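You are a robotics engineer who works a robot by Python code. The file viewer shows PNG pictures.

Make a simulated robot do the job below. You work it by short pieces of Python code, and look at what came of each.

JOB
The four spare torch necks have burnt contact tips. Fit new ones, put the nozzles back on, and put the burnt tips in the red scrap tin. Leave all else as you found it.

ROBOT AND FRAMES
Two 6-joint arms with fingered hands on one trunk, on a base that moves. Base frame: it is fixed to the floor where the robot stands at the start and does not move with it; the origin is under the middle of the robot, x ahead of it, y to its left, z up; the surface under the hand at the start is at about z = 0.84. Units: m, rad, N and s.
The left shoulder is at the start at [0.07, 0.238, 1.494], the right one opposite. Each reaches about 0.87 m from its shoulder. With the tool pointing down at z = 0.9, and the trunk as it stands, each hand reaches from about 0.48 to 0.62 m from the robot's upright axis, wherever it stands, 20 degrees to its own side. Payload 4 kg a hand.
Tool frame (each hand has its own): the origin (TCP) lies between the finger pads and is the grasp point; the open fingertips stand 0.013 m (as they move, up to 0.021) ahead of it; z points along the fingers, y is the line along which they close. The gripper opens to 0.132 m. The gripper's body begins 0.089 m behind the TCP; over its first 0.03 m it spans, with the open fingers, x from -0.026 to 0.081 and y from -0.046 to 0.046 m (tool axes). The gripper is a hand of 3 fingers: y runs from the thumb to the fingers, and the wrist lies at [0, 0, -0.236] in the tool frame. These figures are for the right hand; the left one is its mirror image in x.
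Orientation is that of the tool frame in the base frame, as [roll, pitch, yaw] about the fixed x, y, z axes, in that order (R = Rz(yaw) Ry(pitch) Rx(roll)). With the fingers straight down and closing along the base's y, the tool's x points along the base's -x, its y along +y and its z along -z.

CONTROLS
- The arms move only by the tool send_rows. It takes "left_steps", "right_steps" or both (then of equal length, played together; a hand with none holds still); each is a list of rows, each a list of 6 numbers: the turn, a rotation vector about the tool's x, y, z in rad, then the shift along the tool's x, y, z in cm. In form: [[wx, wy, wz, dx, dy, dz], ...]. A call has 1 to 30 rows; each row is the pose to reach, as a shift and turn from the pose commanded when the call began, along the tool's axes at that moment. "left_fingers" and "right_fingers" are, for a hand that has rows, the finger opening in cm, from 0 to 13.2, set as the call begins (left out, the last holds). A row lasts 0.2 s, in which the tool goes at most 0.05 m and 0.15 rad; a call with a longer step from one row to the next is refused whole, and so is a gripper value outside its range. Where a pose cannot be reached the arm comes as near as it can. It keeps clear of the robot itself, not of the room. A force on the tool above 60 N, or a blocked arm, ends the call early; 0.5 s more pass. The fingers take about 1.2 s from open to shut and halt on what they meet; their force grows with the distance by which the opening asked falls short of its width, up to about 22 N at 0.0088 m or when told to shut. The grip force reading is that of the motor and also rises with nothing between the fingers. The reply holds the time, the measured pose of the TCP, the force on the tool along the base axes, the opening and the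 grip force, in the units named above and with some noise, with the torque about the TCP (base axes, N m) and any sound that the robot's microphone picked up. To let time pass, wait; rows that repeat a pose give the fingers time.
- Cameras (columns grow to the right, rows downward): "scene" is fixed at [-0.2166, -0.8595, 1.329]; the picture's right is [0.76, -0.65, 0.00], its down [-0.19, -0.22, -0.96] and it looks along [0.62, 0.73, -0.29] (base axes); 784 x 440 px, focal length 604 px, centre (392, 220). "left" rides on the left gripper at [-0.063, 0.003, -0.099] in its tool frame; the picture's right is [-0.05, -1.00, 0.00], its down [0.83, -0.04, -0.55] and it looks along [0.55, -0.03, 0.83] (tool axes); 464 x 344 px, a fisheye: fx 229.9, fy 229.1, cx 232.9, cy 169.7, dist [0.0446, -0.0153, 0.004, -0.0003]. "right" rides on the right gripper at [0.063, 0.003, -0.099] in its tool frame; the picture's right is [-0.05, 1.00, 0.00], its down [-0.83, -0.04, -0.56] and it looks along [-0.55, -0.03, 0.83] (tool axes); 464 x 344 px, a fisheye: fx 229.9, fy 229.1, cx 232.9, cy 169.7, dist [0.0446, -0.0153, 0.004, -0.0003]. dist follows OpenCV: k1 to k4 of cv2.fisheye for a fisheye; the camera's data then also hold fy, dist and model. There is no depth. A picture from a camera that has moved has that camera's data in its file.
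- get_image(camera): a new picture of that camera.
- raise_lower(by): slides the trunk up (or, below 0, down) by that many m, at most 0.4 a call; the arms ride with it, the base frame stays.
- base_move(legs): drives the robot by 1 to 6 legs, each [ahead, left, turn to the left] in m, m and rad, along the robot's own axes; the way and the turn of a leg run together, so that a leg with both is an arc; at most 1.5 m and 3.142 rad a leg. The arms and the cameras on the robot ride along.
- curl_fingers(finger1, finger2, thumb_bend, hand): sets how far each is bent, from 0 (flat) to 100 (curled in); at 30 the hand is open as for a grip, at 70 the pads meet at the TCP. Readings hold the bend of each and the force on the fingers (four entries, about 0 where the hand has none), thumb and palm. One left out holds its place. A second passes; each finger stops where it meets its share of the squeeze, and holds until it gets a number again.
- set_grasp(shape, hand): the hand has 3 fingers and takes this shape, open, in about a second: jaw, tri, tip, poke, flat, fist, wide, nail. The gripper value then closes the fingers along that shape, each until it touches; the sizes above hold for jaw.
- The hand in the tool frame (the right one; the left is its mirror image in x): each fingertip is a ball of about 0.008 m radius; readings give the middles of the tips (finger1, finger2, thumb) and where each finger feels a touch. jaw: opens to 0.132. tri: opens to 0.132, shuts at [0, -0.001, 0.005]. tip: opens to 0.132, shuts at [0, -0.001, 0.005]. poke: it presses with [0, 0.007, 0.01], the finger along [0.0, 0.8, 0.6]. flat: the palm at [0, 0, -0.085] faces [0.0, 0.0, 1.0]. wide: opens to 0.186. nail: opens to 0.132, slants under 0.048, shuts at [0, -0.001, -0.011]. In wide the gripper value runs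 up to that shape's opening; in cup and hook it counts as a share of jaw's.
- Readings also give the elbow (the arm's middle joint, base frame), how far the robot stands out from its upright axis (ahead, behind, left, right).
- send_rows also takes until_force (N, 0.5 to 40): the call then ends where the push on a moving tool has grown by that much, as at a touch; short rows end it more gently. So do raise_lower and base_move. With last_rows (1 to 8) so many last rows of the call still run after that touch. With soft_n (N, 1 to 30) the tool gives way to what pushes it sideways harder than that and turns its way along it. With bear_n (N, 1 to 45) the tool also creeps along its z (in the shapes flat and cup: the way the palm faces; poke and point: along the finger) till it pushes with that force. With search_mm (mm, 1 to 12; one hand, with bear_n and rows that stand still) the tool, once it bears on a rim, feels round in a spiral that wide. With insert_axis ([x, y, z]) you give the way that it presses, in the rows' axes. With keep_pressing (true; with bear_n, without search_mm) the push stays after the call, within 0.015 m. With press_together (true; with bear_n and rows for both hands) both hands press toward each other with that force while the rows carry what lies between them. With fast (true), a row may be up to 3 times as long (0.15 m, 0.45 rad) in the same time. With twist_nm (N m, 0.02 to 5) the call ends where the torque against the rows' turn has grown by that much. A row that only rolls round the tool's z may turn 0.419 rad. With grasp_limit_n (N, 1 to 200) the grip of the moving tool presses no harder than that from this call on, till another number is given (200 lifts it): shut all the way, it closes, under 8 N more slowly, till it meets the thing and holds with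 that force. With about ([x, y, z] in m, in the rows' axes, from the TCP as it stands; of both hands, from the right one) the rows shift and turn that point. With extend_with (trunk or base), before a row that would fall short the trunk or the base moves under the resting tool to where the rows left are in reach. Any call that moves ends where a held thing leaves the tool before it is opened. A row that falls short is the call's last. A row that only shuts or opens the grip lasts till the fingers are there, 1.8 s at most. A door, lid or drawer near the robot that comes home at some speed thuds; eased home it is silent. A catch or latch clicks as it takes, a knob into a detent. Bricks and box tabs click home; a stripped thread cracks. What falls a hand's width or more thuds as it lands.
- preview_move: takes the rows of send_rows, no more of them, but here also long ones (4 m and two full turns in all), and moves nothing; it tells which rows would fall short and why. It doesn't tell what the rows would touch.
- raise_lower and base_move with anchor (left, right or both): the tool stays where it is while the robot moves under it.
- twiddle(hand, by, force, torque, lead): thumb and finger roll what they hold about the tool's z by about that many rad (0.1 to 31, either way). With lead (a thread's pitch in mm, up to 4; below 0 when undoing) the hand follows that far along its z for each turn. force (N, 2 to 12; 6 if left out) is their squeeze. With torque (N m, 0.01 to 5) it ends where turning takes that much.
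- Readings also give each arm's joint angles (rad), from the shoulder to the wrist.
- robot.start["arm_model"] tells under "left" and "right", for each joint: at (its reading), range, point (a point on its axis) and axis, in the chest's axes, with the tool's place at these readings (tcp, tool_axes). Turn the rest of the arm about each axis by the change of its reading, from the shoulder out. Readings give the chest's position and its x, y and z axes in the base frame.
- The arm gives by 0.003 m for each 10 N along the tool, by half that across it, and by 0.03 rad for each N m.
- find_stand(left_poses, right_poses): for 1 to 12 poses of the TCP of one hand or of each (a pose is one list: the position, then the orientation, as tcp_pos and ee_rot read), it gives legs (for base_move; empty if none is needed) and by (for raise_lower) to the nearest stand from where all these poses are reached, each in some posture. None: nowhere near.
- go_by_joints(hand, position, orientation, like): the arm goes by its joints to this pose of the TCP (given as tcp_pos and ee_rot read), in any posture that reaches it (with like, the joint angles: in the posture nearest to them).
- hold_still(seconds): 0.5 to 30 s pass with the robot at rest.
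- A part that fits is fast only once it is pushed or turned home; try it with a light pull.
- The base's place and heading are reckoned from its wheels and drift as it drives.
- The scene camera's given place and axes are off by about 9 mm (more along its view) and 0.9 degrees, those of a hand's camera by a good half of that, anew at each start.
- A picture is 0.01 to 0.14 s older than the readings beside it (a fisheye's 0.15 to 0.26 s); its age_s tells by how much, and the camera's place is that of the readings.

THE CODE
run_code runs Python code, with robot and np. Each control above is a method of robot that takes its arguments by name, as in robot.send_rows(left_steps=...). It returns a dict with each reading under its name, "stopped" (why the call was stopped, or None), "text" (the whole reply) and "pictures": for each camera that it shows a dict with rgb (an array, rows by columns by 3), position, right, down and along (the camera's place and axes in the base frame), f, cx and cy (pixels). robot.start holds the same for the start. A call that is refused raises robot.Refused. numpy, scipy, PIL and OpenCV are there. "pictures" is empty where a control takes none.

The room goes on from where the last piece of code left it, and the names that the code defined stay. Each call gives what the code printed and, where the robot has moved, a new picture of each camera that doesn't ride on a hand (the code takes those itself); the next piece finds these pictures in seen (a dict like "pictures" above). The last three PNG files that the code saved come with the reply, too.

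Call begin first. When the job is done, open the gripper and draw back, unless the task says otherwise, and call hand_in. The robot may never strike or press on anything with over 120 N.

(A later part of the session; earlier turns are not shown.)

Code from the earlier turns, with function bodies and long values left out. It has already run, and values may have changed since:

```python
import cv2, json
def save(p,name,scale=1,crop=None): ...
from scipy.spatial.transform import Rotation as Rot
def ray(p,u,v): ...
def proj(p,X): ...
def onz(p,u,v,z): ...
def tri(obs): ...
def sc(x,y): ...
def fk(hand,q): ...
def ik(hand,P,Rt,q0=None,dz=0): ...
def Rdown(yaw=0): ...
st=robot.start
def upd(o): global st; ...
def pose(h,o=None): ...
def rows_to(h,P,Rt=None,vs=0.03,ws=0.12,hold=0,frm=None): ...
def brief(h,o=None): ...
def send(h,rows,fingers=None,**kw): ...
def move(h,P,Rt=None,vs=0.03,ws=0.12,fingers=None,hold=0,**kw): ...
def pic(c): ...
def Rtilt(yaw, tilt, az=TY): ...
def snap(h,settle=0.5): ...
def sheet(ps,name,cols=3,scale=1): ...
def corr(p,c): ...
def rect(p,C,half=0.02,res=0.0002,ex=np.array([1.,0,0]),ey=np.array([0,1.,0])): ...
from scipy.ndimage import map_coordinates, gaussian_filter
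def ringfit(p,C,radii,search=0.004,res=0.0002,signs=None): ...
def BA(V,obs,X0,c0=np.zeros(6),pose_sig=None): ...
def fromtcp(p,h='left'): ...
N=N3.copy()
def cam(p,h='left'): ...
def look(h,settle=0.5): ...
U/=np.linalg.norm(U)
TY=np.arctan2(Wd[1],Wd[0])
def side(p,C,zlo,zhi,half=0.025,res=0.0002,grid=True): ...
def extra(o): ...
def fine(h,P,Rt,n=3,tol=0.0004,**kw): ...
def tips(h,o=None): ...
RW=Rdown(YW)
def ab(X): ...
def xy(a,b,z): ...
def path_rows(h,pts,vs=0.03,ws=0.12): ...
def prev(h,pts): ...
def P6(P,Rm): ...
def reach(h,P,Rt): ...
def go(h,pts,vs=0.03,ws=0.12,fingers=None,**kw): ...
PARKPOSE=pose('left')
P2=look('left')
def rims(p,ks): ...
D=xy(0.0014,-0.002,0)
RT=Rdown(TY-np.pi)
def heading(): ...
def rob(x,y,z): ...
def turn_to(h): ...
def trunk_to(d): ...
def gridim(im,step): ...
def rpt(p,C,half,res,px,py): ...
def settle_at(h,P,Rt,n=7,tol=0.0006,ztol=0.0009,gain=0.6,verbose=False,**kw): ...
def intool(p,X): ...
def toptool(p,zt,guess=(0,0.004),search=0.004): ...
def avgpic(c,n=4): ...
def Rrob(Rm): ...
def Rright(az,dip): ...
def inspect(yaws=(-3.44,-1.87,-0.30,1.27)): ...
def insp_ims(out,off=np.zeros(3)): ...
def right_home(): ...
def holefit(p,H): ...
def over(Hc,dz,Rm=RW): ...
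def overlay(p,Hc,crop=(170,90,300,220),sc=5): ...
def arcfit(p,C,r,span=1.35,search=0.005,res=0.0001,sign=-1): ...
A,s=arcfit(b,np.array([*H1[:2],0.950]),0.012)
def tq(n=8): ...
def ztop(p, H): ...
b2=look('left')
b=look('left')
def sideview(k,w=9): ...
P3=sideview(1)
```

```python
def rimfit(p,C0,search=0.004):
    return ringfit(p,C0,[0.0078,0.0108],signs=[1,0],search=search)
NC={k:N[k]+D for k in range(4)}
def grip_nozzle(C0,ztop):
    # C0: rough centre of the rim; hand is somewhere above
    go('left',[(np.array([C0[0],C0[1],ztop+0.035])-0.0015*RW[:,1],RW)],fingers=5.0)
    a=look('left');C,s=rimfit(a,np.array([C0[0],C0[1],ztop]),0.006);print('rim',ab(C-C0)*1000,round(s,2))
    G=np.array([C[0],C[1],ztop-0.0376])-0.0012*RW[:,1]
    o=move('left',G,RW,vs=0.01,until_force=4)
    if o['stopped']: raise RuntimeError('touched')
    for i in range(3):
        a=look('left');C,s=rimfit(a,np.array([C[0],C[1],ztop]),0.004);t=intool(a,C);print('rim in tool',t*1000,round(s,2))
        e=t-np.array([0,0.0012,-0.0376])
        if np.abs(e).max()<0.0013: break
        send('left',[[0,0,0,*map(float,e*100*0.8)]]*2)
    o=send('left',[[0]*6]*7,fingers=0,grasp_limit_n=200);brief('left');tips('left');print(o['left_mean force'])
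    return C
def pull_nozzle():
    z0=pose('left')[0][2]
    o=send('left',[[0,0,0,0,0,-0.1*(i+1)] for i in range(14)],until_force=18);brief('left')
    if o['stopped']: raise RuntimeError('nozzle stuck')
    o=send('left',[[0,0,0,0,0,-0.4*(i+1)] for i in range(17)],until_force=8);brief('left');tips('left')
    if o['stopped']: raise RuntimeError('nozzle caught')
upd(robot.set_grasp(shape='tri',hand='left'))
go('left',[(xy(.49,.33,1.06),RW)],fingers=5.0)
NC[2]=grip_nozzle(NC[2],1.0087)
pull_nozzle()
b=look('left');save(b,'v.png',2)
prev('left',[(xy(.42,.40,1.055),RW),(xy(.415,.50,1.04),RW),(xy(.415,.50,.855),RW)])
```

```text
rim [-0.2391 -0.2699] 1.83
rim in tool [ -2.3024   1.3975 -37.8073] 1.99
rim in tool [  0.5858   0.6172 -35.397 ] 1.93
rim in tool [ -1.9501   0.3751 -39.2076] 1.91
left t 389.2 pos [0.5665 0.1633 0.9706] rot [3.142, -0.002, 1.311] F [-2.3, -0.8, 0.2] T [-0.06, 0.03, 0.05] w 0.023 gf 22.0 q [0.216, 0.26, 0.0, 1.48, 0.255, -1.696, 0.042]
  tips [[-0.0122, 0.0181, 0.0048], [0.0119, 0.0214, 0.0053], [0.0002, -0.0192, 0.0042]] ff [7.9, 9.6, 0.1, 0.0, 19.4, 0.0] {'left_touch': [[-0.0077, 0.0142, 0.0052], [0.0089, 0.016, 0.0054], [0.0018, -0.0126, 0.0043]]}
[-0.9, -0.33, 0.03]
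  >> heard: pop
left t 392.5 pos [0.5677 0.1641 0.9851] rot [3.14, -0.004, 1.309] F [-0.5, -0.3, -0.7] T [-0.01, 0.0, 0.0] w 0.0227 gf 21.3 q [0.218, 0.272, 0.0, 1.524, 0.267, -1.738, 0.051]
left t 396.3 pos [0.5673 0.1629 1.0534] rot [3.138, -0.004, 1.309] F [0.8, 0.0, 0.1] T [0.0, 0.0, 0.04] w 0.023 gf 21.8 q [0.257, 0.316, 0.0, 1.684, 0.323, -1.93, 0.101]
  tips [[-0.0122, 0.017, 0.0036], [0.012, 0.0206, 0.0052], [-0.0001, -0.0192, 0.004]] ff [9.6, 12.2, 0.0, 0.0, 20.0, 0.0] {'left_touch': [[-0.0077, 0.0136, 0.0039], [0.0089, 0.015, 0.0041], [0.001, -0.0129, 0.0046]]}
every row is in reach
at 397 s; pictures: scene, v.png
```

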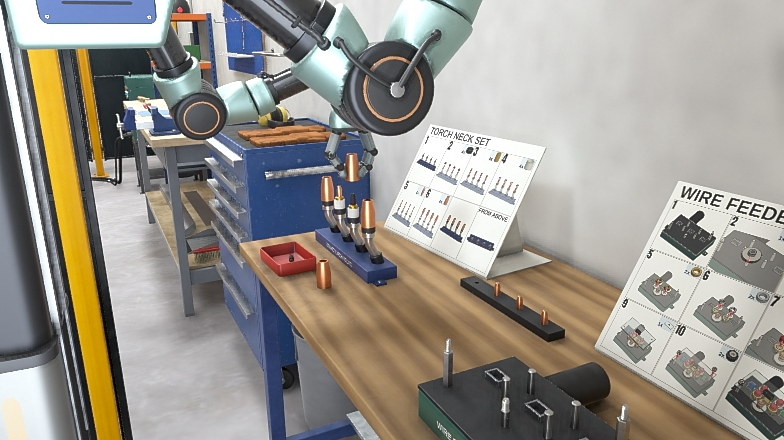

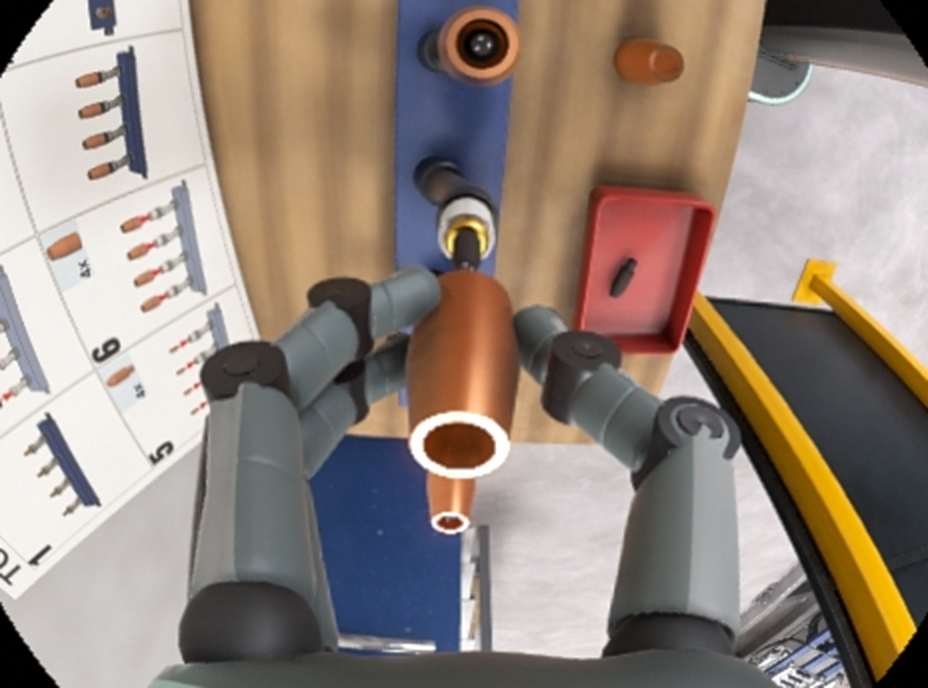

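```python
PK={1:PARKPOSE[0].copy()}
def setdown(k):
    o=send('left',[[0,0,0,0,0,0.1*(i+1)] for i in range(28)],until_force=2.5);brief('left')
    if not o['stopped']: raise RuntimeError('no touch')
    PK[k]=pose('left')[0].copy()
    send('left',[[0]*6]*5,fingers=5.0);tips('left')
    a=look('left');p,Rm=pose('left');go('left',[(p+[0,0,0.075],RW)],vs=0.015);return a
go('left',[(xy(.42,.38,1.055),RW),(xy(.405,.50,1.04),RW),(xy(.405,.50,.875),RW)],vs=0.025)
a=setdown(2);b=look('left');sheet([a,b],'v.png',2,1.5)
```

```text
STOPPED: stopped in row 19 (left hand): the force on the tool changed by as much as was asked; the commanded pose now lies on the row's line, as far along as the tool got
  >> stopped in row 19 (left hand): the force on the tool changed by as much as was asked; the commanded pose now lies on the row's line, as far along as the tool got
left t 405.0 pos [0.5178 0.3809 0.8581] rot [-3.138, 0.005, 1.319] F [-0.6, -0.8, 0.3] T [-0.03, 0.02, -0.01] w 0.0225 gf 21.6 q [0.0, 0.628, 0.0, 1.101, 0.689, -1.197, -0.22]
  tips [[-0.0122, 0.0331, 0.0049], [0.0123, 0.0331, 0.0052], [-0.0003, -0.0336, 0.004]] ff [0.0, 0.1, 0.0, 0.0, 0.0, 0.0] {}
at 410 s; pictures: scene, v.png
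```

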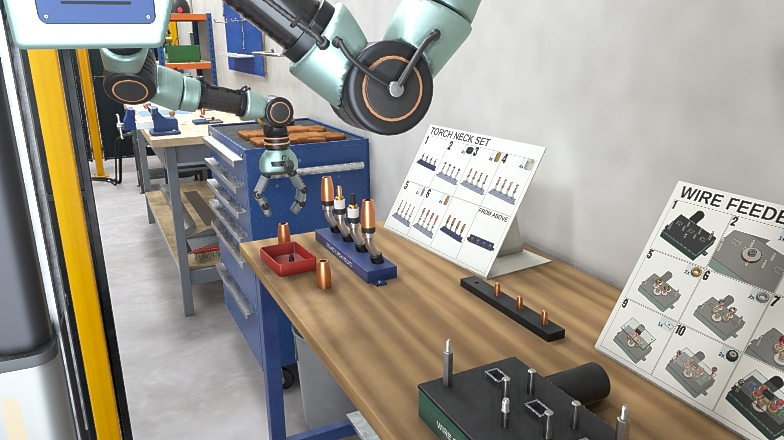

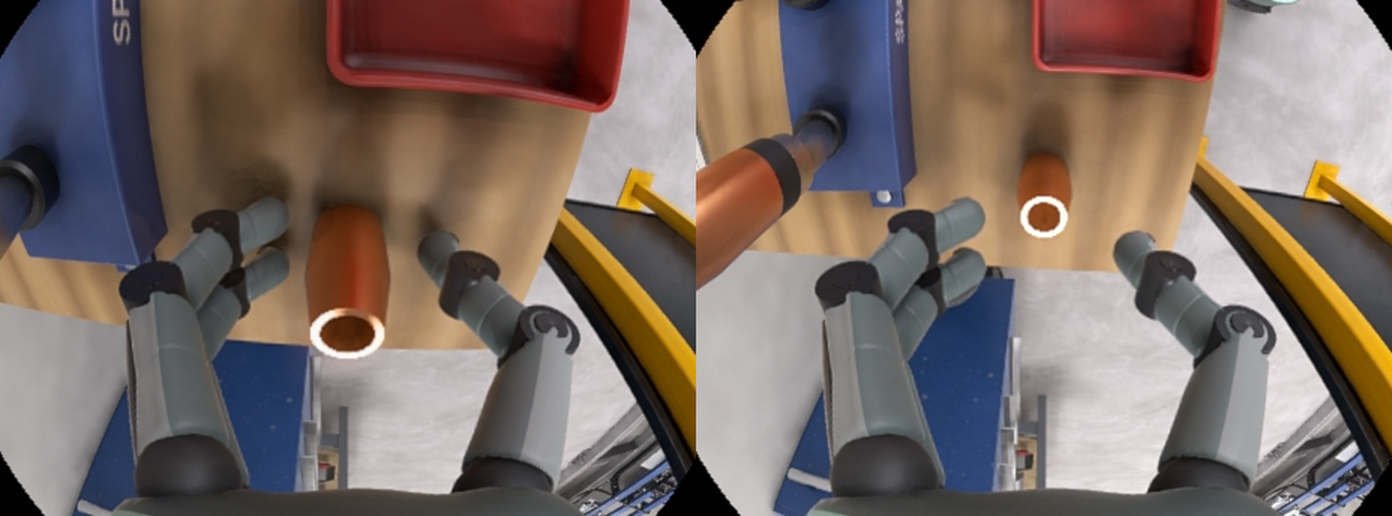

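```python
def neckfit(p,k):
    A,s=arcfit(p,np.array([*NC[k][:2],0.950]),0.012)
    d=A-p['position'];d[2]=0;d/=np.linalg.norm(d)
    A=A-0.0008*d;return np.array([A[0],A[1],0.9795]),s
def align(k,txy,z,Rm,n=6,tol=0.0008,ztol=0.0012,gain=0.7):
    for i in range(n+1):
        a=look('left');C,s=neckfit(a,k);t=intool(a,C);e=np.array([t[0]-txy[0],t[1]-txy[1],a['tcp'][2]-z])
        print(' align',np.round(e*1000,1),round(s,1),end=';')
        if s<2: raise RuntimeError('poor fit')
        if (np.linalg.norm(e[:2])<tol and abs(e[2])<ztol) or i==n: break
        g=gain if np.linalg.norm(e)<0.003 else 1
        send('left',[[0,0,0,*map(float,e*100*g)]]*2)
    print();return a,C,e
def to_tip(k,Rm=RW,txy=(0,0.003),z=0.9965,w=2.2):
    T=np.array([*NC[k][:2],z])-Rm@np.array([txy[0],txy[1],0])
    go('left',[(T+[0,0,0.045],Rm)],fingers=w,ws=0.14)
    a=look('left');C,s=neckfit(a,k);print('neck',ab(C-NC[k])*1000,round(s,1));T=np.array([*C[:2],z])-Rm@np.array([txy[0],txy[1],0])
    o=move('left',T,Rm,vs=0.008,until_force=3)
    if o['stopped']: raise RuntimeError('touched')
    return align(k,txy,z,Rm)
go('left',[(xy(.405,.49,1.05),RW),(xy(.47,.36,1.06),RW)])
upd(robot.set_grasp(shape='tip',hand='left'))
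a,C,e=to_tip(2)
o=send('left',[[0]*6]*8,fingers=0,grasp_limit_n=6);brief('left');tips('left');print(o['left_mean force'])
b=look('left')
for j in range(6):
    o=send('left',[[0,0,0,0,0,-0.05*(i+1)] for i in range(2)]+[[0,0,0,0,0,-0.1]]*2);print(st['left_tcp_pos'],o.get('left_mean force'),o['left_finger forces'])
    if o['left_mean force'][2]<-5: break
tips('left');b2=look('left');sheet([b['rgb'][80:280,130:330],b2['rgb'][80:280,130:330]],'v.png',2,3)
```

```text
neck [-0.2761  1.5007] 2.9
 align [ 0.6 -0.6 -0.7] 3.1; align [-0.3 -0.9 -1. ] 3.2; align [-0.1  0.1  0. ] 3.1;
left t 421.8 pos [0.5663 0.1664 0.996 ] rot [3.139, 0.001, 1.313] F [-1.3, 0.6, 0.4] T [0.03, 0.04, -0.01] w 0.0001 gf 5.9 q [0.215, 0.286, 0.0, 1.56, 0.286, -1.77, 0.063]
  tips [[-0.0116, 0.0076, 0.0047], [0.0112, 0.0111, 0.0046], [0.0002, -0.0065, 0.0038]] ff [3.4, 3.9, 0.0, 0.0, 5.8, 0.0] {'left_touch': [[-0.0062, 0.0068, 0.0043], [0.0066, 0.0075, 0.0042], [-0.0001, -0.0009, 0.0044]]}
[-0.65, 0.17, 0.12]
[0.5655, 0.1648, 0.9971] [-1.78, 0.36, -0.6] [3.8, 3.8, 0.0, 0.0, 5.4, 0.0]
[0.5658, 0.1667, 0.997] [-0.28, -0.19, 0.08] [4.1, 4.1, 0.0, 0.1, 5.1, 0.0]
[0.5664, 0.1667, 0.9985] [-0.62, -0.44, 0.17] [4.3, 4.1, 0.1, 0.0, 5.1, 0.0]
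[0.5665, 0.1655, 1.001] [-0.4, -0.45, -0.43] [4.2, 4.2, 0.0, 0.0, 4.9, 0.0]
[0.565, 0.1668, 1.001] [0.31, -0.52, -0.32] [4.3, 4.2, 0.0, 0.0, 4.8, 0.0]
[0.5667, 0.1651, 1.0025] [-0.56, 0.25, -0.19] [4.2, 4.4, 0.0, 0.0, 5.0, 0.1]
  tips [[-0.0116, 0.0076, 0.0047], [0.0113, 0.0086, 0.0051], [0.0002, -0.0065, 0.0038]] ff [4.2, 4.4, 0.0, 0.0, 5.0, 0.1] {'left_touch': [[-0.0056, 0.0069, 0.0058], [0.0051, 0.0077, 0.0042], [0.0006, -0.0002, 0.005]]}
at 428 s; pictures: scene, v.png
```

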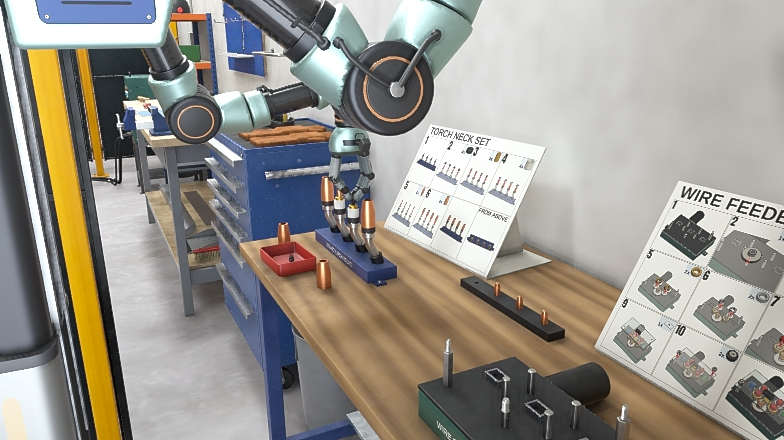

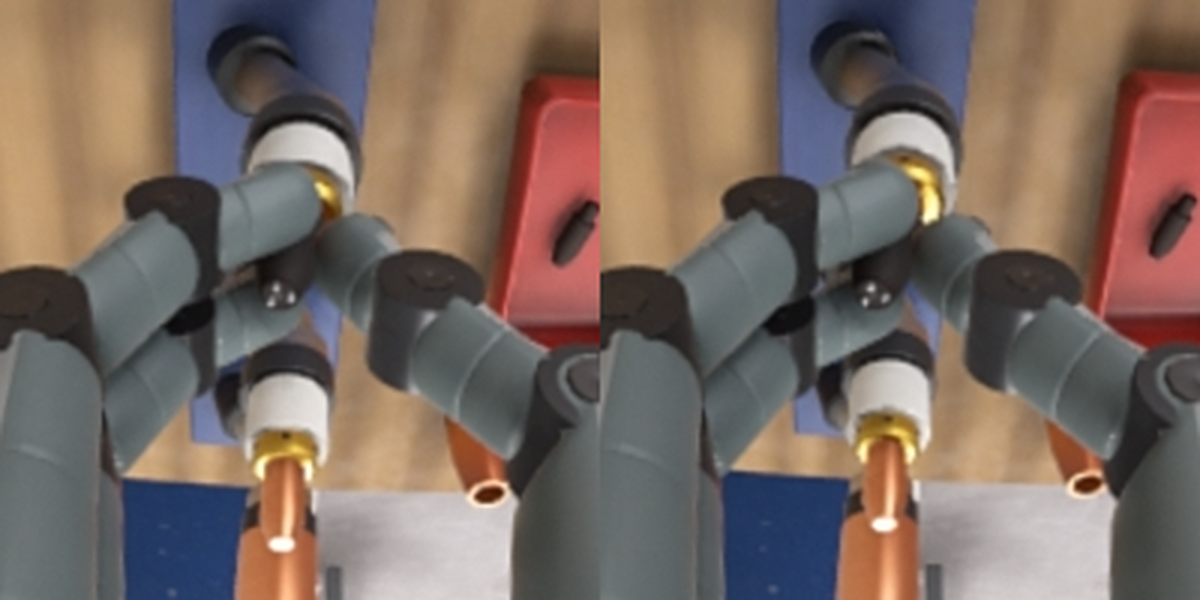

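```python
def to_tin(a_,b_):
    o=send('left',[[0,0,0,0,0,-0.2*(i+1)] for i in range(10)],until_force=4)
    if o['stopped']: raise RuntimeError('caught')
    p,Rm=pose('left');go('left',[(np.array([p[0],p[1],1.055]),Rm)],vs=0.015);tips('left')
    if st['left_finger forces'][0]<1: raise RuntimeError('no tip')
    go('left',[(xy(.42,.37,1.055),Rdown(TY-2.4)),(xy(a_,b_,0.98),RT),(xy(a_,b_,0.91),RT)],vs=0.02)
    move('left',xy(a_,b_,0.876),RT,vs=0.005,until_force=2.5);brief('left')
    send('left',[[0]*6]*5,fingers=2.2);tips('left')
    if st['left_finger forces'][0]>0.5:
        o=upd(robot.curl_fingers(finger1=72,finger2=60,hand='left'));extra(o);tips('left')
    if st['left_finger forces'][0]>0.5: raise RuntimeError('still wedged')
    go('left',[(xy(a_,b_,0.92),RT)],vs=0.015);send('left',[[0]*6]*3,fingers=5);b=look('left')
    go('left',[(xy(a_,b_,0.98),RT),(xy(.42,.37,1.055),Rdown(TY-2.4)),(xy(.48,.36,1.06),RW)],vs=0.03)
    return b
b=to_tin(0.368,0.372);save(b,'v.png',2)
```

```text
tips [[-0.0116, 0.0076, 0.0047], [0.0113, 0.0086, 0.0051], [0.0002, -0.0065, 0.0038]] ff [4.3, 4.3, 0.0, 0.0, 4.7, 0.0] {'left_touch': [[-0.006, 0.0072, 0.005], [0.0066, 0.0082, 0.0053], [0.0001, -0.0001, 0.0048]]}
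left t 437.9 pos [0.4524 0.265  0.8753] rot [-3.139, 0.001, -0.259] F [0.5, -0.7, -0.7] T [0.02, 0.0, 0.0] w 0.0001 gf 6.4 q [-0.213, 0.464, 0.0, 1.567, 0.461, -1.356, -1.504]
  tips [[-0.0114, 0.0196, 0.0061], [0.0119, 0.0177, 0.0051], [-0.0002, -0.0212, 0.004]] ff [3.3, 3.3, 0.1, 0.1, 0.0, 0.0] {'left_touch': [[-0.0062, 0.0176, 0.0046], [0.0057, 0.0173, 0.0044], None]}
  tips [[-0.0124, 0.0178, 0.0048], [0.0122, 0.0227, 0.0047], [-0.0002, -0.0212, 0.004]] ff [0.0, 0.0, 0.1, 0.0, 0.0, 0.0] {}
at 448 s; pictures: scene, v.png
```

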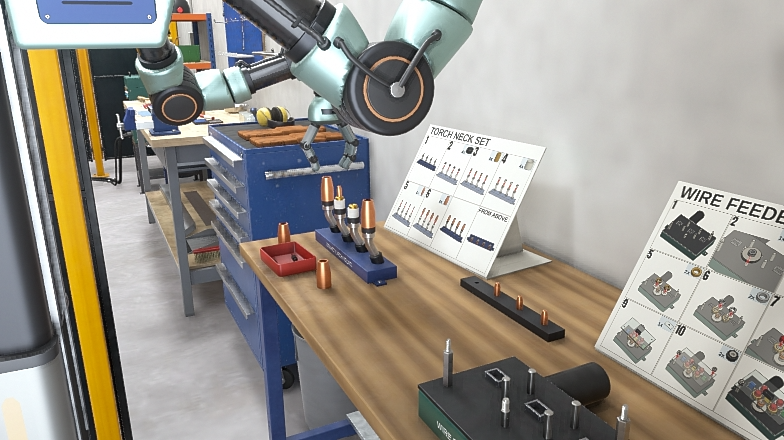

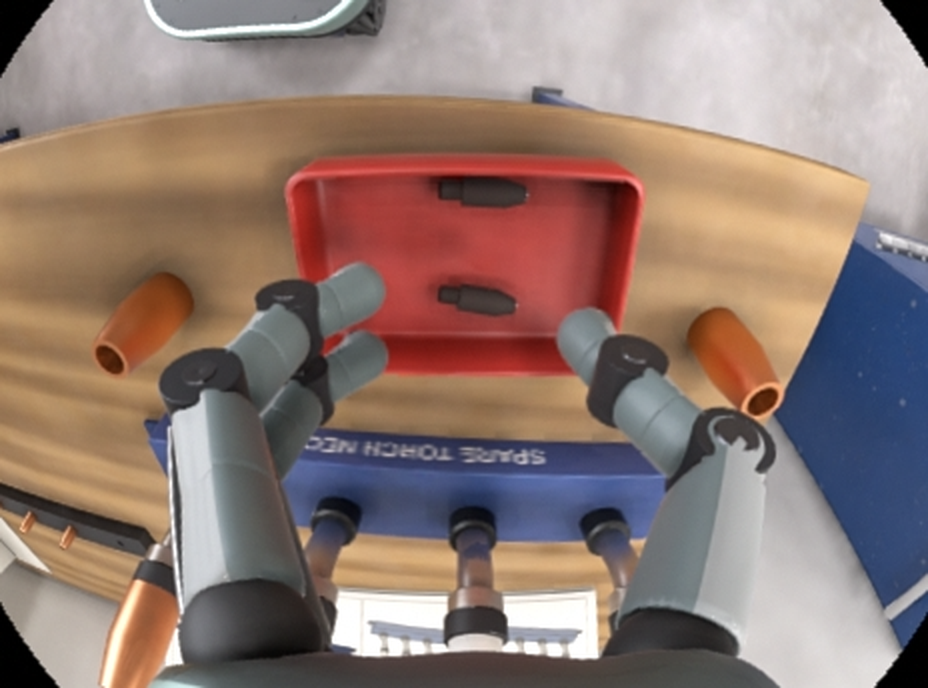

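```python
def grip_nozzle(C0,ztop):
    go('left',[(np.array([C0[0],C0[1],ztop+0.035])-0.0015*RW[:,1],RW)],fingers=5.0)
    a=look('left');C,s=rimfit(a,np.array([C0[0],C0[1],ztop]),0.008);print('rim',ab(C-C0)*1000,round(s,2))
    if s<1.0: raise RuntimeError('poor rim fit')
    G=np.array([C[0],C[1],ztop-0.0376])-0.0012*RW[:,1]
    o=move('left',G,RW,vs=0.01,until_force=4)
    if o['stopped']: raise RuntimeError('touched')
    for i in range(7):
        a=look('left');C,s=rimfit(a,np.array([C[0],C[1],ztop]),0.004);t=intool(a,C)
        e=t-np.array([0,0.001,-0.0376]);print(' e',np.round(e*1000,1),end=';')
        if (np.linalg.norm(e[:2])<0.0009 and abs(e[2])<0.0013) or i==6: break
        send('left',[[0,0,0,*map(float,e*100*0.6)]]*2)
    print();o=send('left',[[0]*6]*7,fingers=0,grasp_limit_n=200);brief('left');tips('left');print(o['left_mean force'])
    b=look('left');C2,s=rimfit(b,C,0.004);print('rim in tool',intool(a,C)*1000,'->',intool(b,C2)*1000)
    return C,intool(b,C2)
upd(robot.set_grasp(shape='tri',hand='left'))
go('left',[(xy(.415,.26,1.055),RW),(xy(.40,.235,.98),RW)],fingers=5.0)
C,top=grip_nozzle(PK[1]+0.001*RW[:,1],PK[1][2]+0.0376)
go('left',[(pose('left')[0]+[0,0,0.06],RW),(xy(.40,.235,.98),RW),(xy(.415,.27,1.06),RW),(np.array([*NC[1][:2],1.055]),RW)],vs=0.02)
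a=look('left');tips('left')
def nozzle_overlay(p,top,bot,Hc=None,crop=(170,70,300,250),sc=4):
    im=cv2.resize(p['rgb'],None,fx=sc,fy=sc,interpolation=cv2.INTER_CUBIC);t=np.linspace(0,2*np.pi,60)
    def circ(X,col):
        for q in proj(p,X)*sc+(sc-1)/2: cv2.circle(im,(int(round(q[0])),int(round(q[1]))),1,col,-1)
    for c_,r_ in [(top,0.0078),(bot,0.015)]: circ(p['tcp']+(c_+np.c_[r_*np.cos(t),r_*np.sin(t),0*t])@p['Rt'].T,(0,255,255))
    if Hc is not None: circ(np.array([Hc[0],Hc[1],0.950])+np.c_[.012*np.cos(t),.012*np.sin(t),0*t],(0,255,0))
    return im[crop[1]*sc:crop[3]*sc,crop[0]*sc:crop[2]*sc]
Cn,s=neckfit(a,1);print(ab(Cn-NC[1])*1000,s)
C2,s=rimfit(a,a['tcp']+a['Rt']@top,0.003);top=intool(a,C2);print(top*1000)
save(nozzle_overlay(a,top,top+[0,0,0.0587],Cn),'v.png',1.3)
```

```text
rim [ 0.1809 -4.6062] 0.2
Traceback (most recent call last):
  File "code59", line 19, in <module>
    C,top=grip_nozzle(PK[1]+0.001*RW[:,1],PK[1][2]+0.0376)
          ~~~~~~~~~~~^^^^^^^^^^^^^^^^^^^^^^^^^^^^^^^^^^^^^
  File "code59", line 5, in grip_nozzle
    if s<1.0: raise RuntimeError('poor rim fit')
              ^^^^^^^^^^^^^^^^^^^^^^^^^^^^^^^^^^
RuntimeError: poor rim fit
at 452 s; pictures: scene
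```

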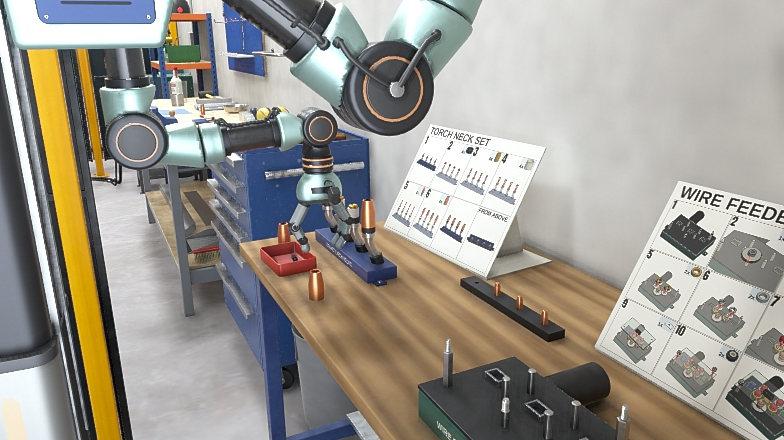

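```python
brief('left');tips('left');print(st['left_elbow'])
a=look('left');save(a,'v.png',2);save(pic('scene'),'s.png',5,(230,170,410,330))
```

```text
left t 452.5 pos [0.4438 0.1101 0.9332] rot [3.138, 0.004, 1.314] F [-0.7, -0.2, 0.1] T [-0.01, -0.02, -0.02] w 0.0509 gf 0.1 q [-0.106, 0.03, 0.0, 1.768, 0.035, -1.656, 0.075]
  tips [[-0.012, 0.0326, 0.005], [0.0124, 0.0325, 0.0046], [0.0002, -0.0339, 0.0044]] ff [0.0, 0.0, 0.0, 0.1, 0.0, 0.0] {}
[0.1384, 0.2133, 1.1694]
at 453 s; pictures: scene, v.png, s.png
```

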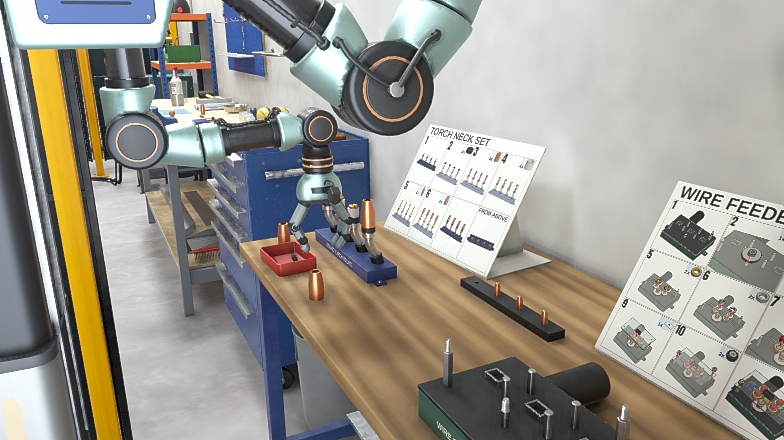

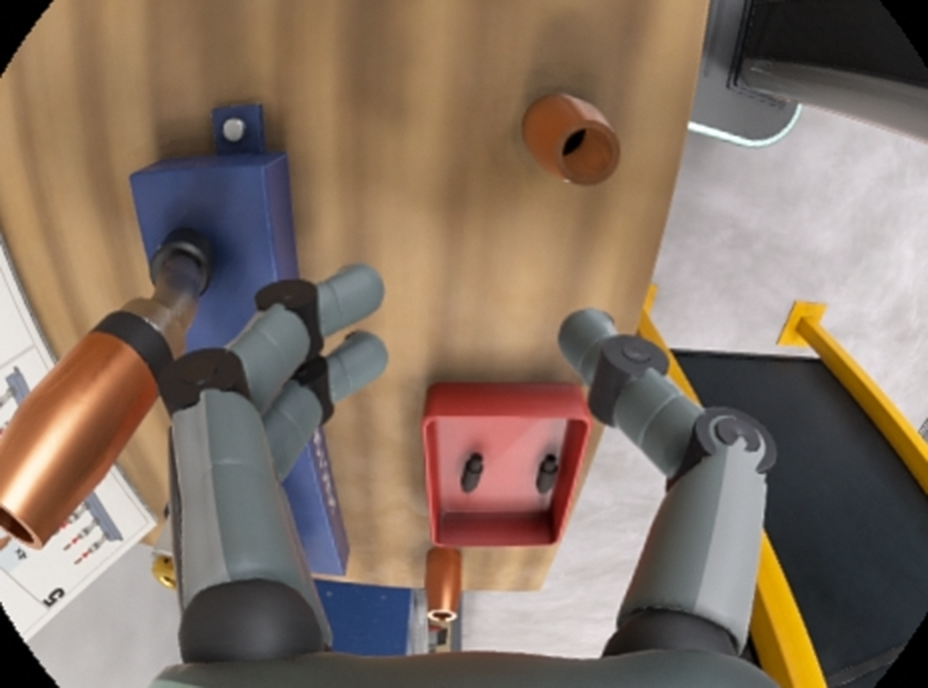

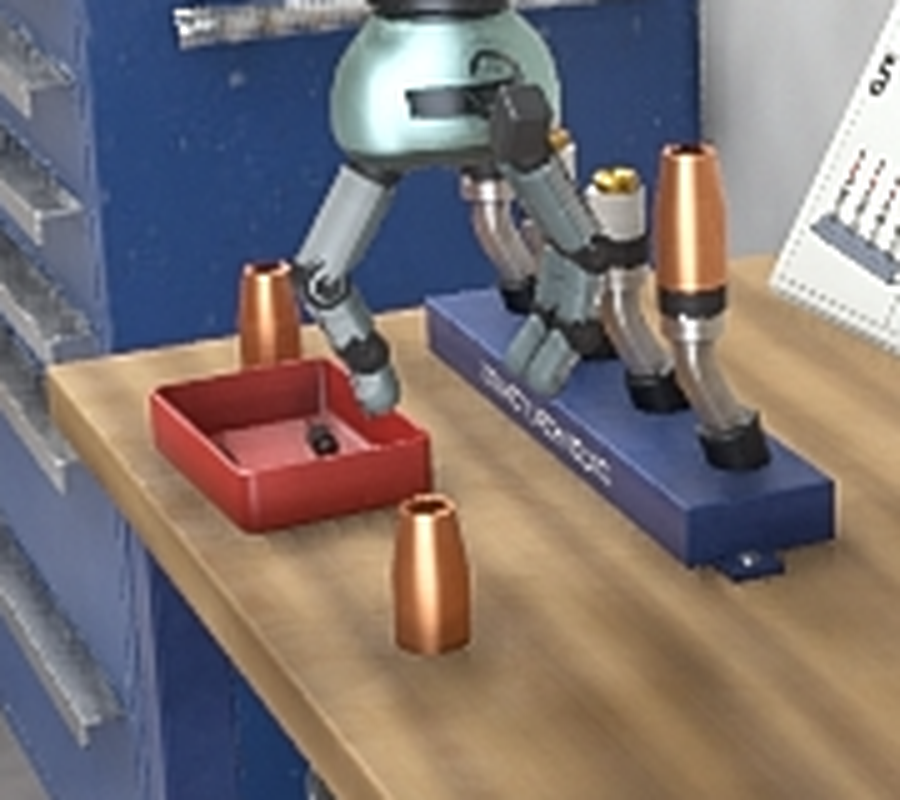

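```python
ims=[]
for i in range(4):
    a=look('left',1.0);extra(st);ims.append(a['rgb'][20:120,240:340])
    C0=onz(a,592/2,153/2,0.8953);C,s=rimfit(a,C0,0.005);print(ab(C),round(s,2))
sheet(ims,'v.png',4,3.4)
```

```text
[0.3673 0.1717] 0.84
[0.3673 0.1717] 0.89
[0.3673 0.1717] 0.86
[0.3672 0.1717] 0.83
at 457 s; pictures: scene, v.png
```

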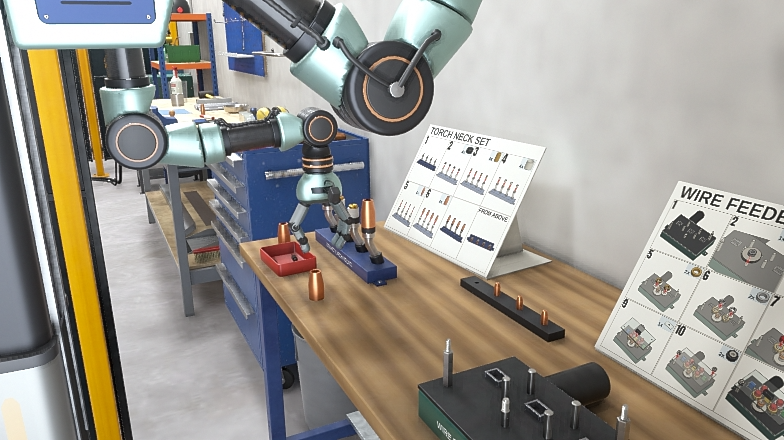

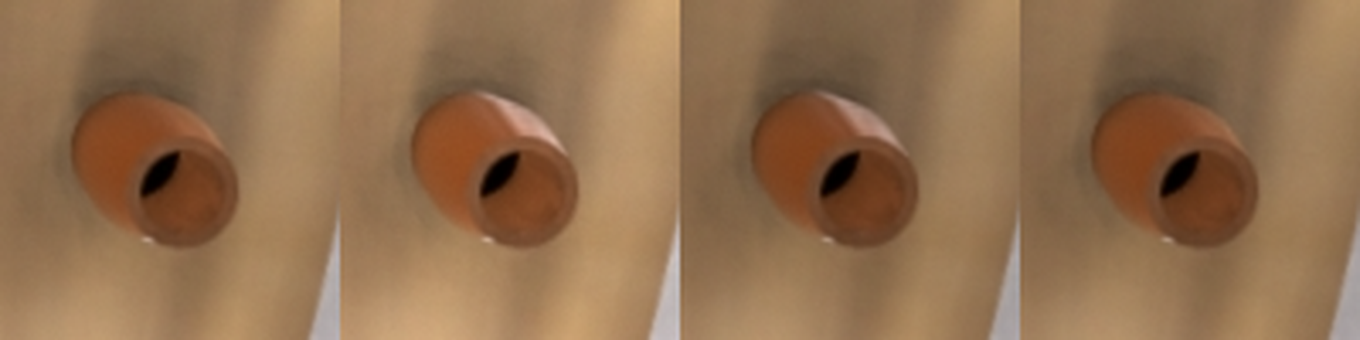

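```python
CN1=C.copy()
go('left',[(xy(.40,.235,.98),RW),(xy(.415,.29,1.06),RW)],vs=0.02)
o=upd(robot.base_move(legs=[[-0.05,-0.07,0]]));extra(o);print(o['robot x, y, heading']);brief('left')
a=look('left');print(ab(a['tcp']));C,s=rimfit(a,CN1,0.008);print(ab(C),s)
for z in [0.98,0.93,0.858]: print(z,reach('left',[*CN1[:2],z],RW)[0])
save(a,'v.png',2)
```

```text
[-0.0717, -0.0522, -0.329]
left t 460.8 pos [0.4029 0.1163 1.0597] rot [-3.141, -0.004, 1.31] F [-0.2, -0.3, 0.1] T [0.04, -0.02, 0.03] w 0.0509 gf 0.1 q [-0.014, 0.382, 0.0, 2.03, 0.419, -1.983, 0.25]
[0.3608 0.2201]
[0.3652 0.1697] 1.3023998704275903
0.98 True
0.93 True
0.858 True
at 461 s; pictures: scene, v.png
```

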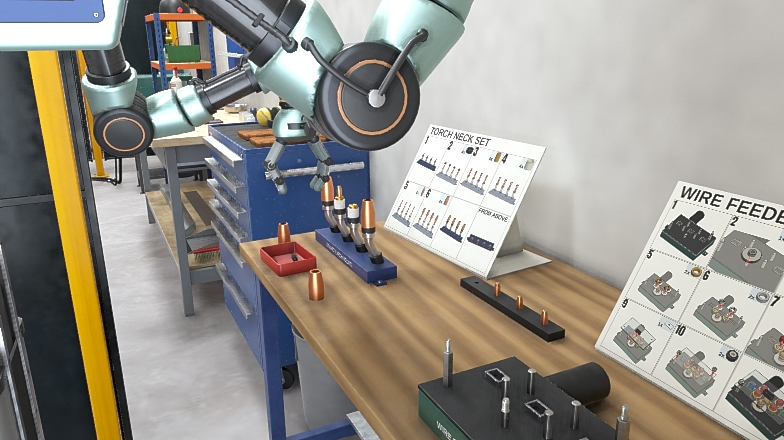

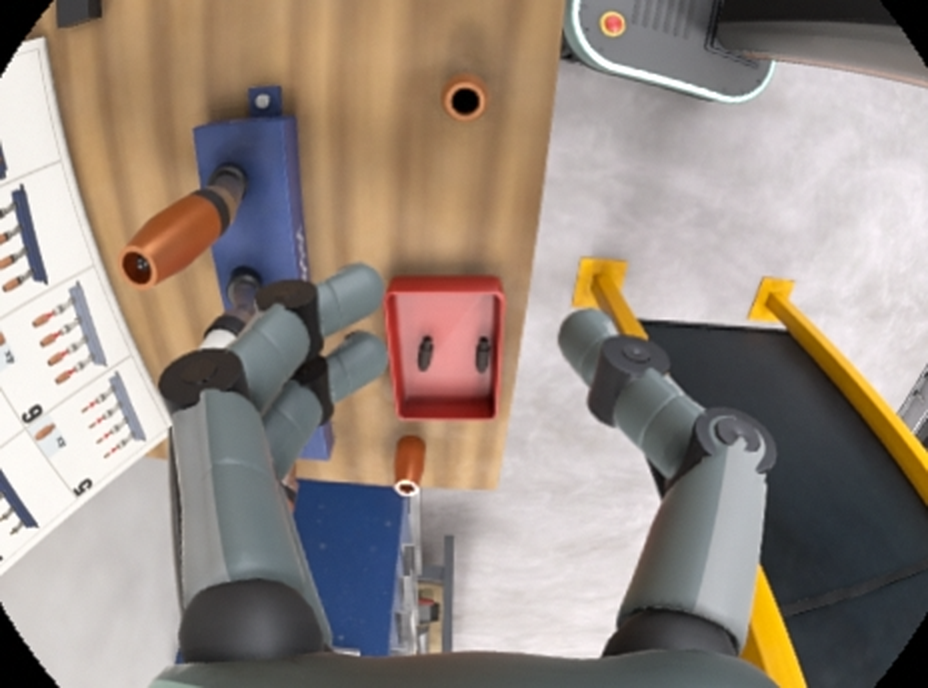

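```python
CN1=C.copy()
for z in [1.0,0.96]:
    go('left',[(np.array([*CN1[:2],z])+0.01*U,RW)],vs=0.012);a=look('left');C,s=rimfit(a,CN1,0.008);print(z,ab(C),round(s,2))
    if s<0.7: raise RuntimeError('moved')
C,top=grip_nozzle(C,0.8953)
a=look('left');save(a,'v.png',2)
```

```text
1.0 [0.368  0.1704] 1.45
0.96 [0.369  0.1706] 1.44
rim [0. 0.] 1.7
 e [ 0.7 -0.8  1.5]; e [-1.6 -0.6 -1.2]; e [ 1.  -0.5  2. ]; e [ 0.4 -0.5  0.8];
left t 475.7 pos [0.3991 0.0716 0.8582] rot [-3.141, 0.007, 1.312] F [0.5, 0.1, 0.4] T [-0.01, 0.0, 0.01] w 0.024 gf 15.8 q [-0.017, 0.077, 0.0, 1.438, 0.082, -1.417, 0.058]
  tips [[-0.0123, 0.019, 0.0046], [0.0117, 0.0188, 0.0046], [0.0001, -0.0189, 0.0034]] ff [6.8, 7.0, 0.1, 0.0, 13.1, 0.1] {'left_touch': [[-0.008, 0.0155, 0.0044], [0.0093, 0.0148, 0.0055], [-0.0008, -0.0126, 0.0045]]}
[-0.09, 0.06, 0.19]
rim in tool [  0.3554   0.4727 -36.8037] -> [  0.5047   2.605  -37.006 ]
at 477 s; pictures: scene, v.png
```

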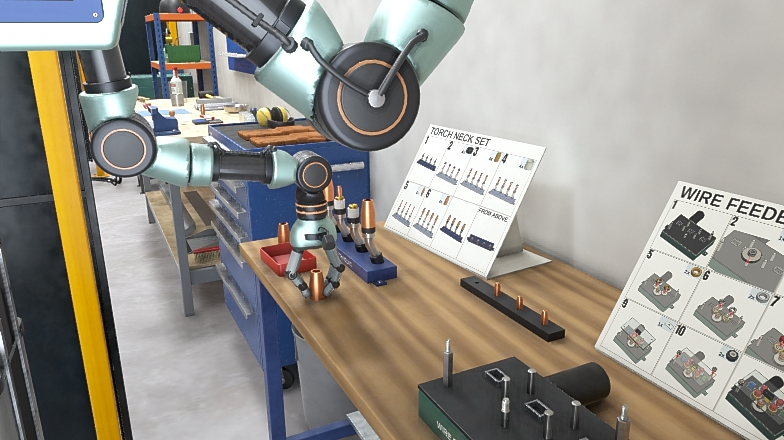

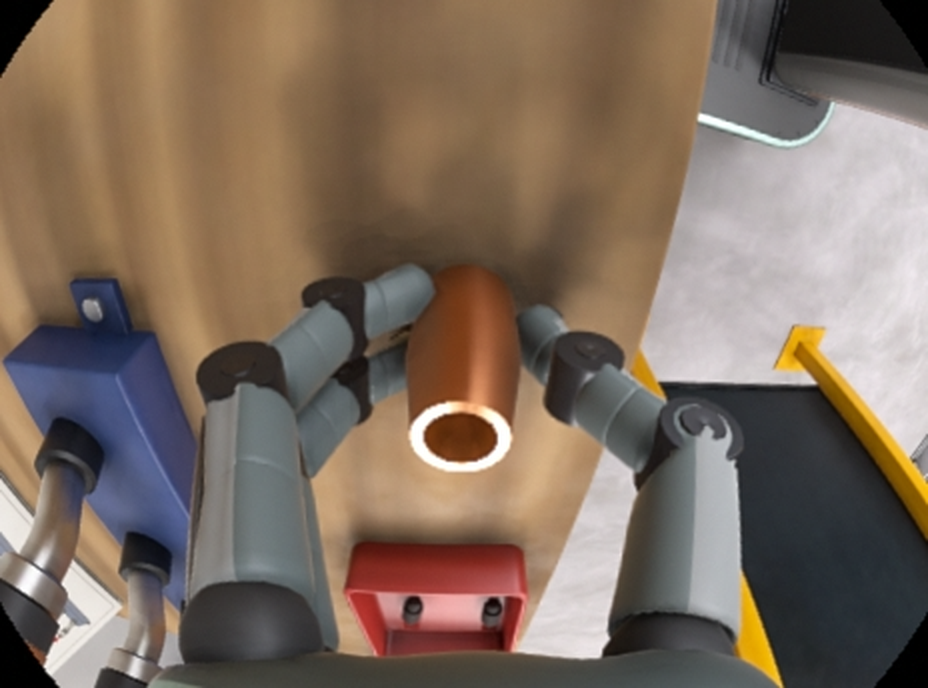

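```python
go('left',[(pose('left')[0]+[0,0,0.06],RW),(xy(.37,.18,.98),RW),(xy(.39,.225,1.06),RW)],vs=0.02)
o=upd(robot.base_move(legs=[[0.05,0.07,0]]));extra(o);print(o['robot x, y, heading']);brief('left')
go('left',[(np.array([*NC[1][:2],1.058])-0.002*RW[:,1],RW)],vs=0.02)
a=look('left');tips('left')
def nozzle_overlay(p,top,bot,Hc=None,crop=(170,70,300,250),sc=4):
    im=cv2.resize(p['rgb'],None,fx=sc,fy=sc,interpolation=cv2.INTER_CUBIC);t=np.linspace(0,2*np.pi,60)
    def circ(X,col):
        for q in proj(p,X)*sc+(sc-1)/2: cv2.circle(im,(int(round(q[0])),int(round(q[1]))),1,col,-1)
    for c_,r_ in [(top,0.0078),(bot,0.015)]: circ(p['tcp']+(c_+np.c_[r_*np.cos(t),r_*np.sin(t),0*t])@p['Rt'].T,(0,255,255))
    if Hc is not None: circ(np.array([Hc[0],Hc[1],0.950])+np.c_[.012*np.cos(t),.012*np.sin(t),0*t],(0,255,0))
    return im[crop[1]*sc:crop[3]*sc,crop[0]*sc:crop[2]*sc]
Cn,s=neckfit(a,1);print(ab(Cn-NC[1])*1000,s)
C2,s=rimfit(a,a['tcp']+a['Rt']@top,0.003);top=intool(a,C2);print(top*1000)
save(nozzle_overlay(a,top,top+[0,0,0.0587],Cn),'v.png',1.3)
```

```text
[-0.0026, -0.0006, -0.328]
left t 481.9 pos [0.5057 0.1672 1.0585] rot [-3.132, -0.004, 1.314] F [0.1, 0.4, -2.2] T [0.0, 0.02, 0.0] w 0.0227 gf 21.5 q [0.073, 0.346, 0.0, 1.948, 0.374, -2.0, 0.202]
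  tips [[-0.0116, 0.0181, 0.0052], [0.0118, 0.0191, 0.0037], [-0.0003, -0.0194, 0.0045]] ff [9.9, 10.6, 0.0, 0.1, 18.2, 0.0] {'left_touch': [[-0.009, 0.014, 0.0052], [0.0082, 0.0143, 0.0036], [-0.0006, -0.0123, 0.0038]]}
[ 0.4827 -0.2602] 3.0846856415569666
[ -0.6667   2.0876 -37.0147]
at 484 s; pictures: scene, v.png
```

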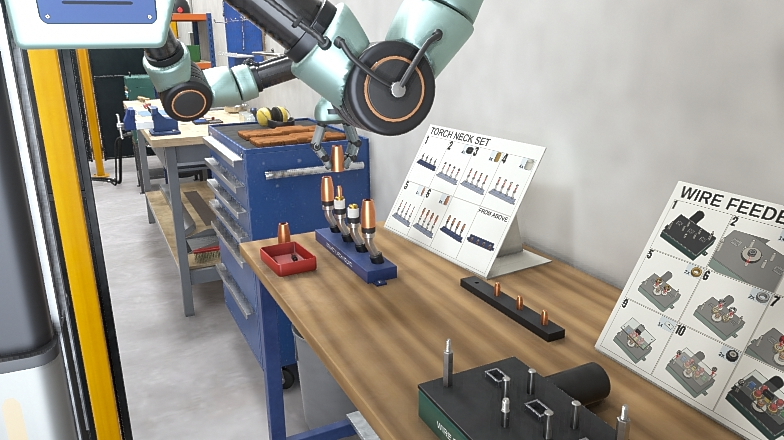

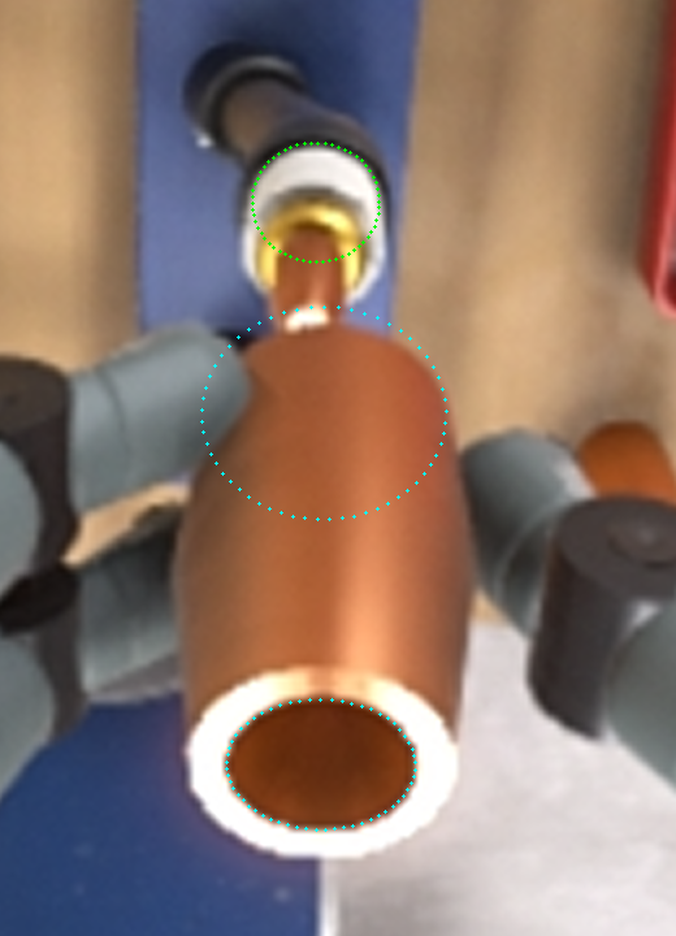

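```python
def botfit(p,top,r=0.0146):
    C=p['tcp']+p['Rt']@np.array([0.0005,0.002,top[2]+0.0587]);res=1e-4;search=0.004;half=r+search+0.003
    im=rect(p,C,half,res).astype(float);G=[np.gradient(gaussian_filter(im[...,c],3)) for c in range(3)];c0=(im.shape[0]-1)/2
    d=p['position']-C;a0=np.arctan2(-d[1],d[0]);best=None
    s=np.arange(-search/res,search/res+.1,1);DX,DY=np.meshgrid(s,s)
    a=a0+np.linspace(-1.5,1.5,60);ca,sa=np.cos(a),np.sin(a)
    X=c0+DX[...,None]+r/res*ca;Y=c0+DY[...,None]+r/res*sa
    gr=np.sqrt(sum((map_coordinates(gx,[Y,X],order=1)*ca+map_coordinates(gy,[Y,X],order=1)*sa)**2 for gy,gx in G))
    tot=np.sqrt(gr).mean(-1);i=np.unravel_index(tot.argmax(),tot.shape)
    return intool(p,C+[DX[i]*res,-DY[i]*res,0])
bot=botfit(a,top);print(top*1000,bot*1000)
save(nozzle_overlay(a,top,bot,Cn),'v.png',1.0)
```

```text
[ -0.6667   2.0876 -37.0147] [ 1.0231  1.2408 21.6836]
at 484 s; pictures: v.png
```

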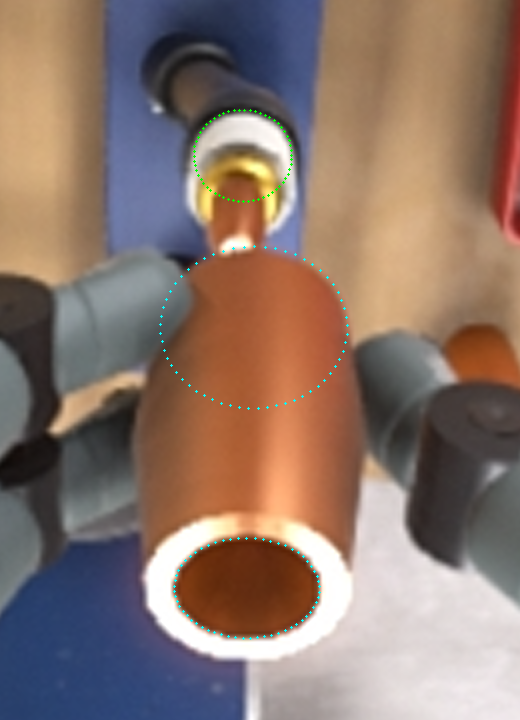

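```python
def upright(top,bot,Rm=RW,frac=1.0):
    ax=(bot-top)/np.linalg.norm(bot-top);w=np.cross(ax,[0,0,1.]);return Rm@Rot.from_rotvec(w*frac).as_matrix()
def align2(k,pt,z,n=7,tol=0.0007,ztol=0.002,gain=0.6,smin=2.0):
    # bring the tool point pt over neck k's axis, at height z
    for i in range(n+1):
        a=look('left');C,s=neckfit(a,k);X=a['tcp']+a['Rt']@pt;e=np.array([C[0]-X[0],C[1]-X[1],z-X[2]])
        print(' e',np.round(np.r_[ab(e),e[2]]*1000,1),round(s,1),end=';')
        if s<smin: raise RuntimeError('poor fit')
        if (np.linalg.norm(e[:2])<tol and abs(e[2])<ztol) or i==n: break
        g=gain if np.linalg.norm(e)<0.003 else 1
        send('left',[[0,0,0,*map(float,a['Rt'].T@e*100*g)]]*2)
    print();return a,C,e
Ru=upright(top,bot)
go('left',[(np.array([*Cn[:2],1.015])-Ru@bot,Ru)],vs=0.01)
a,Cn,e=align2(1,bot,1.015,tol=0.0015)
o=move('left',np.array([*Cn[:2],0.982])-Ru@bot,Ru,vs=0.004,until_force=2);brief('left')
a,Cn,e=align2(1,bot,0.982)
save(nozzle_overlay(a,top,bot,Cn),'v.png',1.0)
```

```text
e [-0.8 -0.5 -2.6] 3.0; e [-0.4  0.1 -0.3] 3.1;
left t 489.6 pos [0.5897 0.2418 1.0039] rot [3.125, 0.034, 1.311] F [-0.3, -0.6, -0.7] T [-0.01, 0.01, 0.03] w 0.0224 gf 21.8 q [0.204, 0.522, 0.0, 1.485, 0.548, -1.679, 0.028]
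 e [-0.3  0.2 -0.2] 3.2;
at 490 s; pictures: scene, v.png
```

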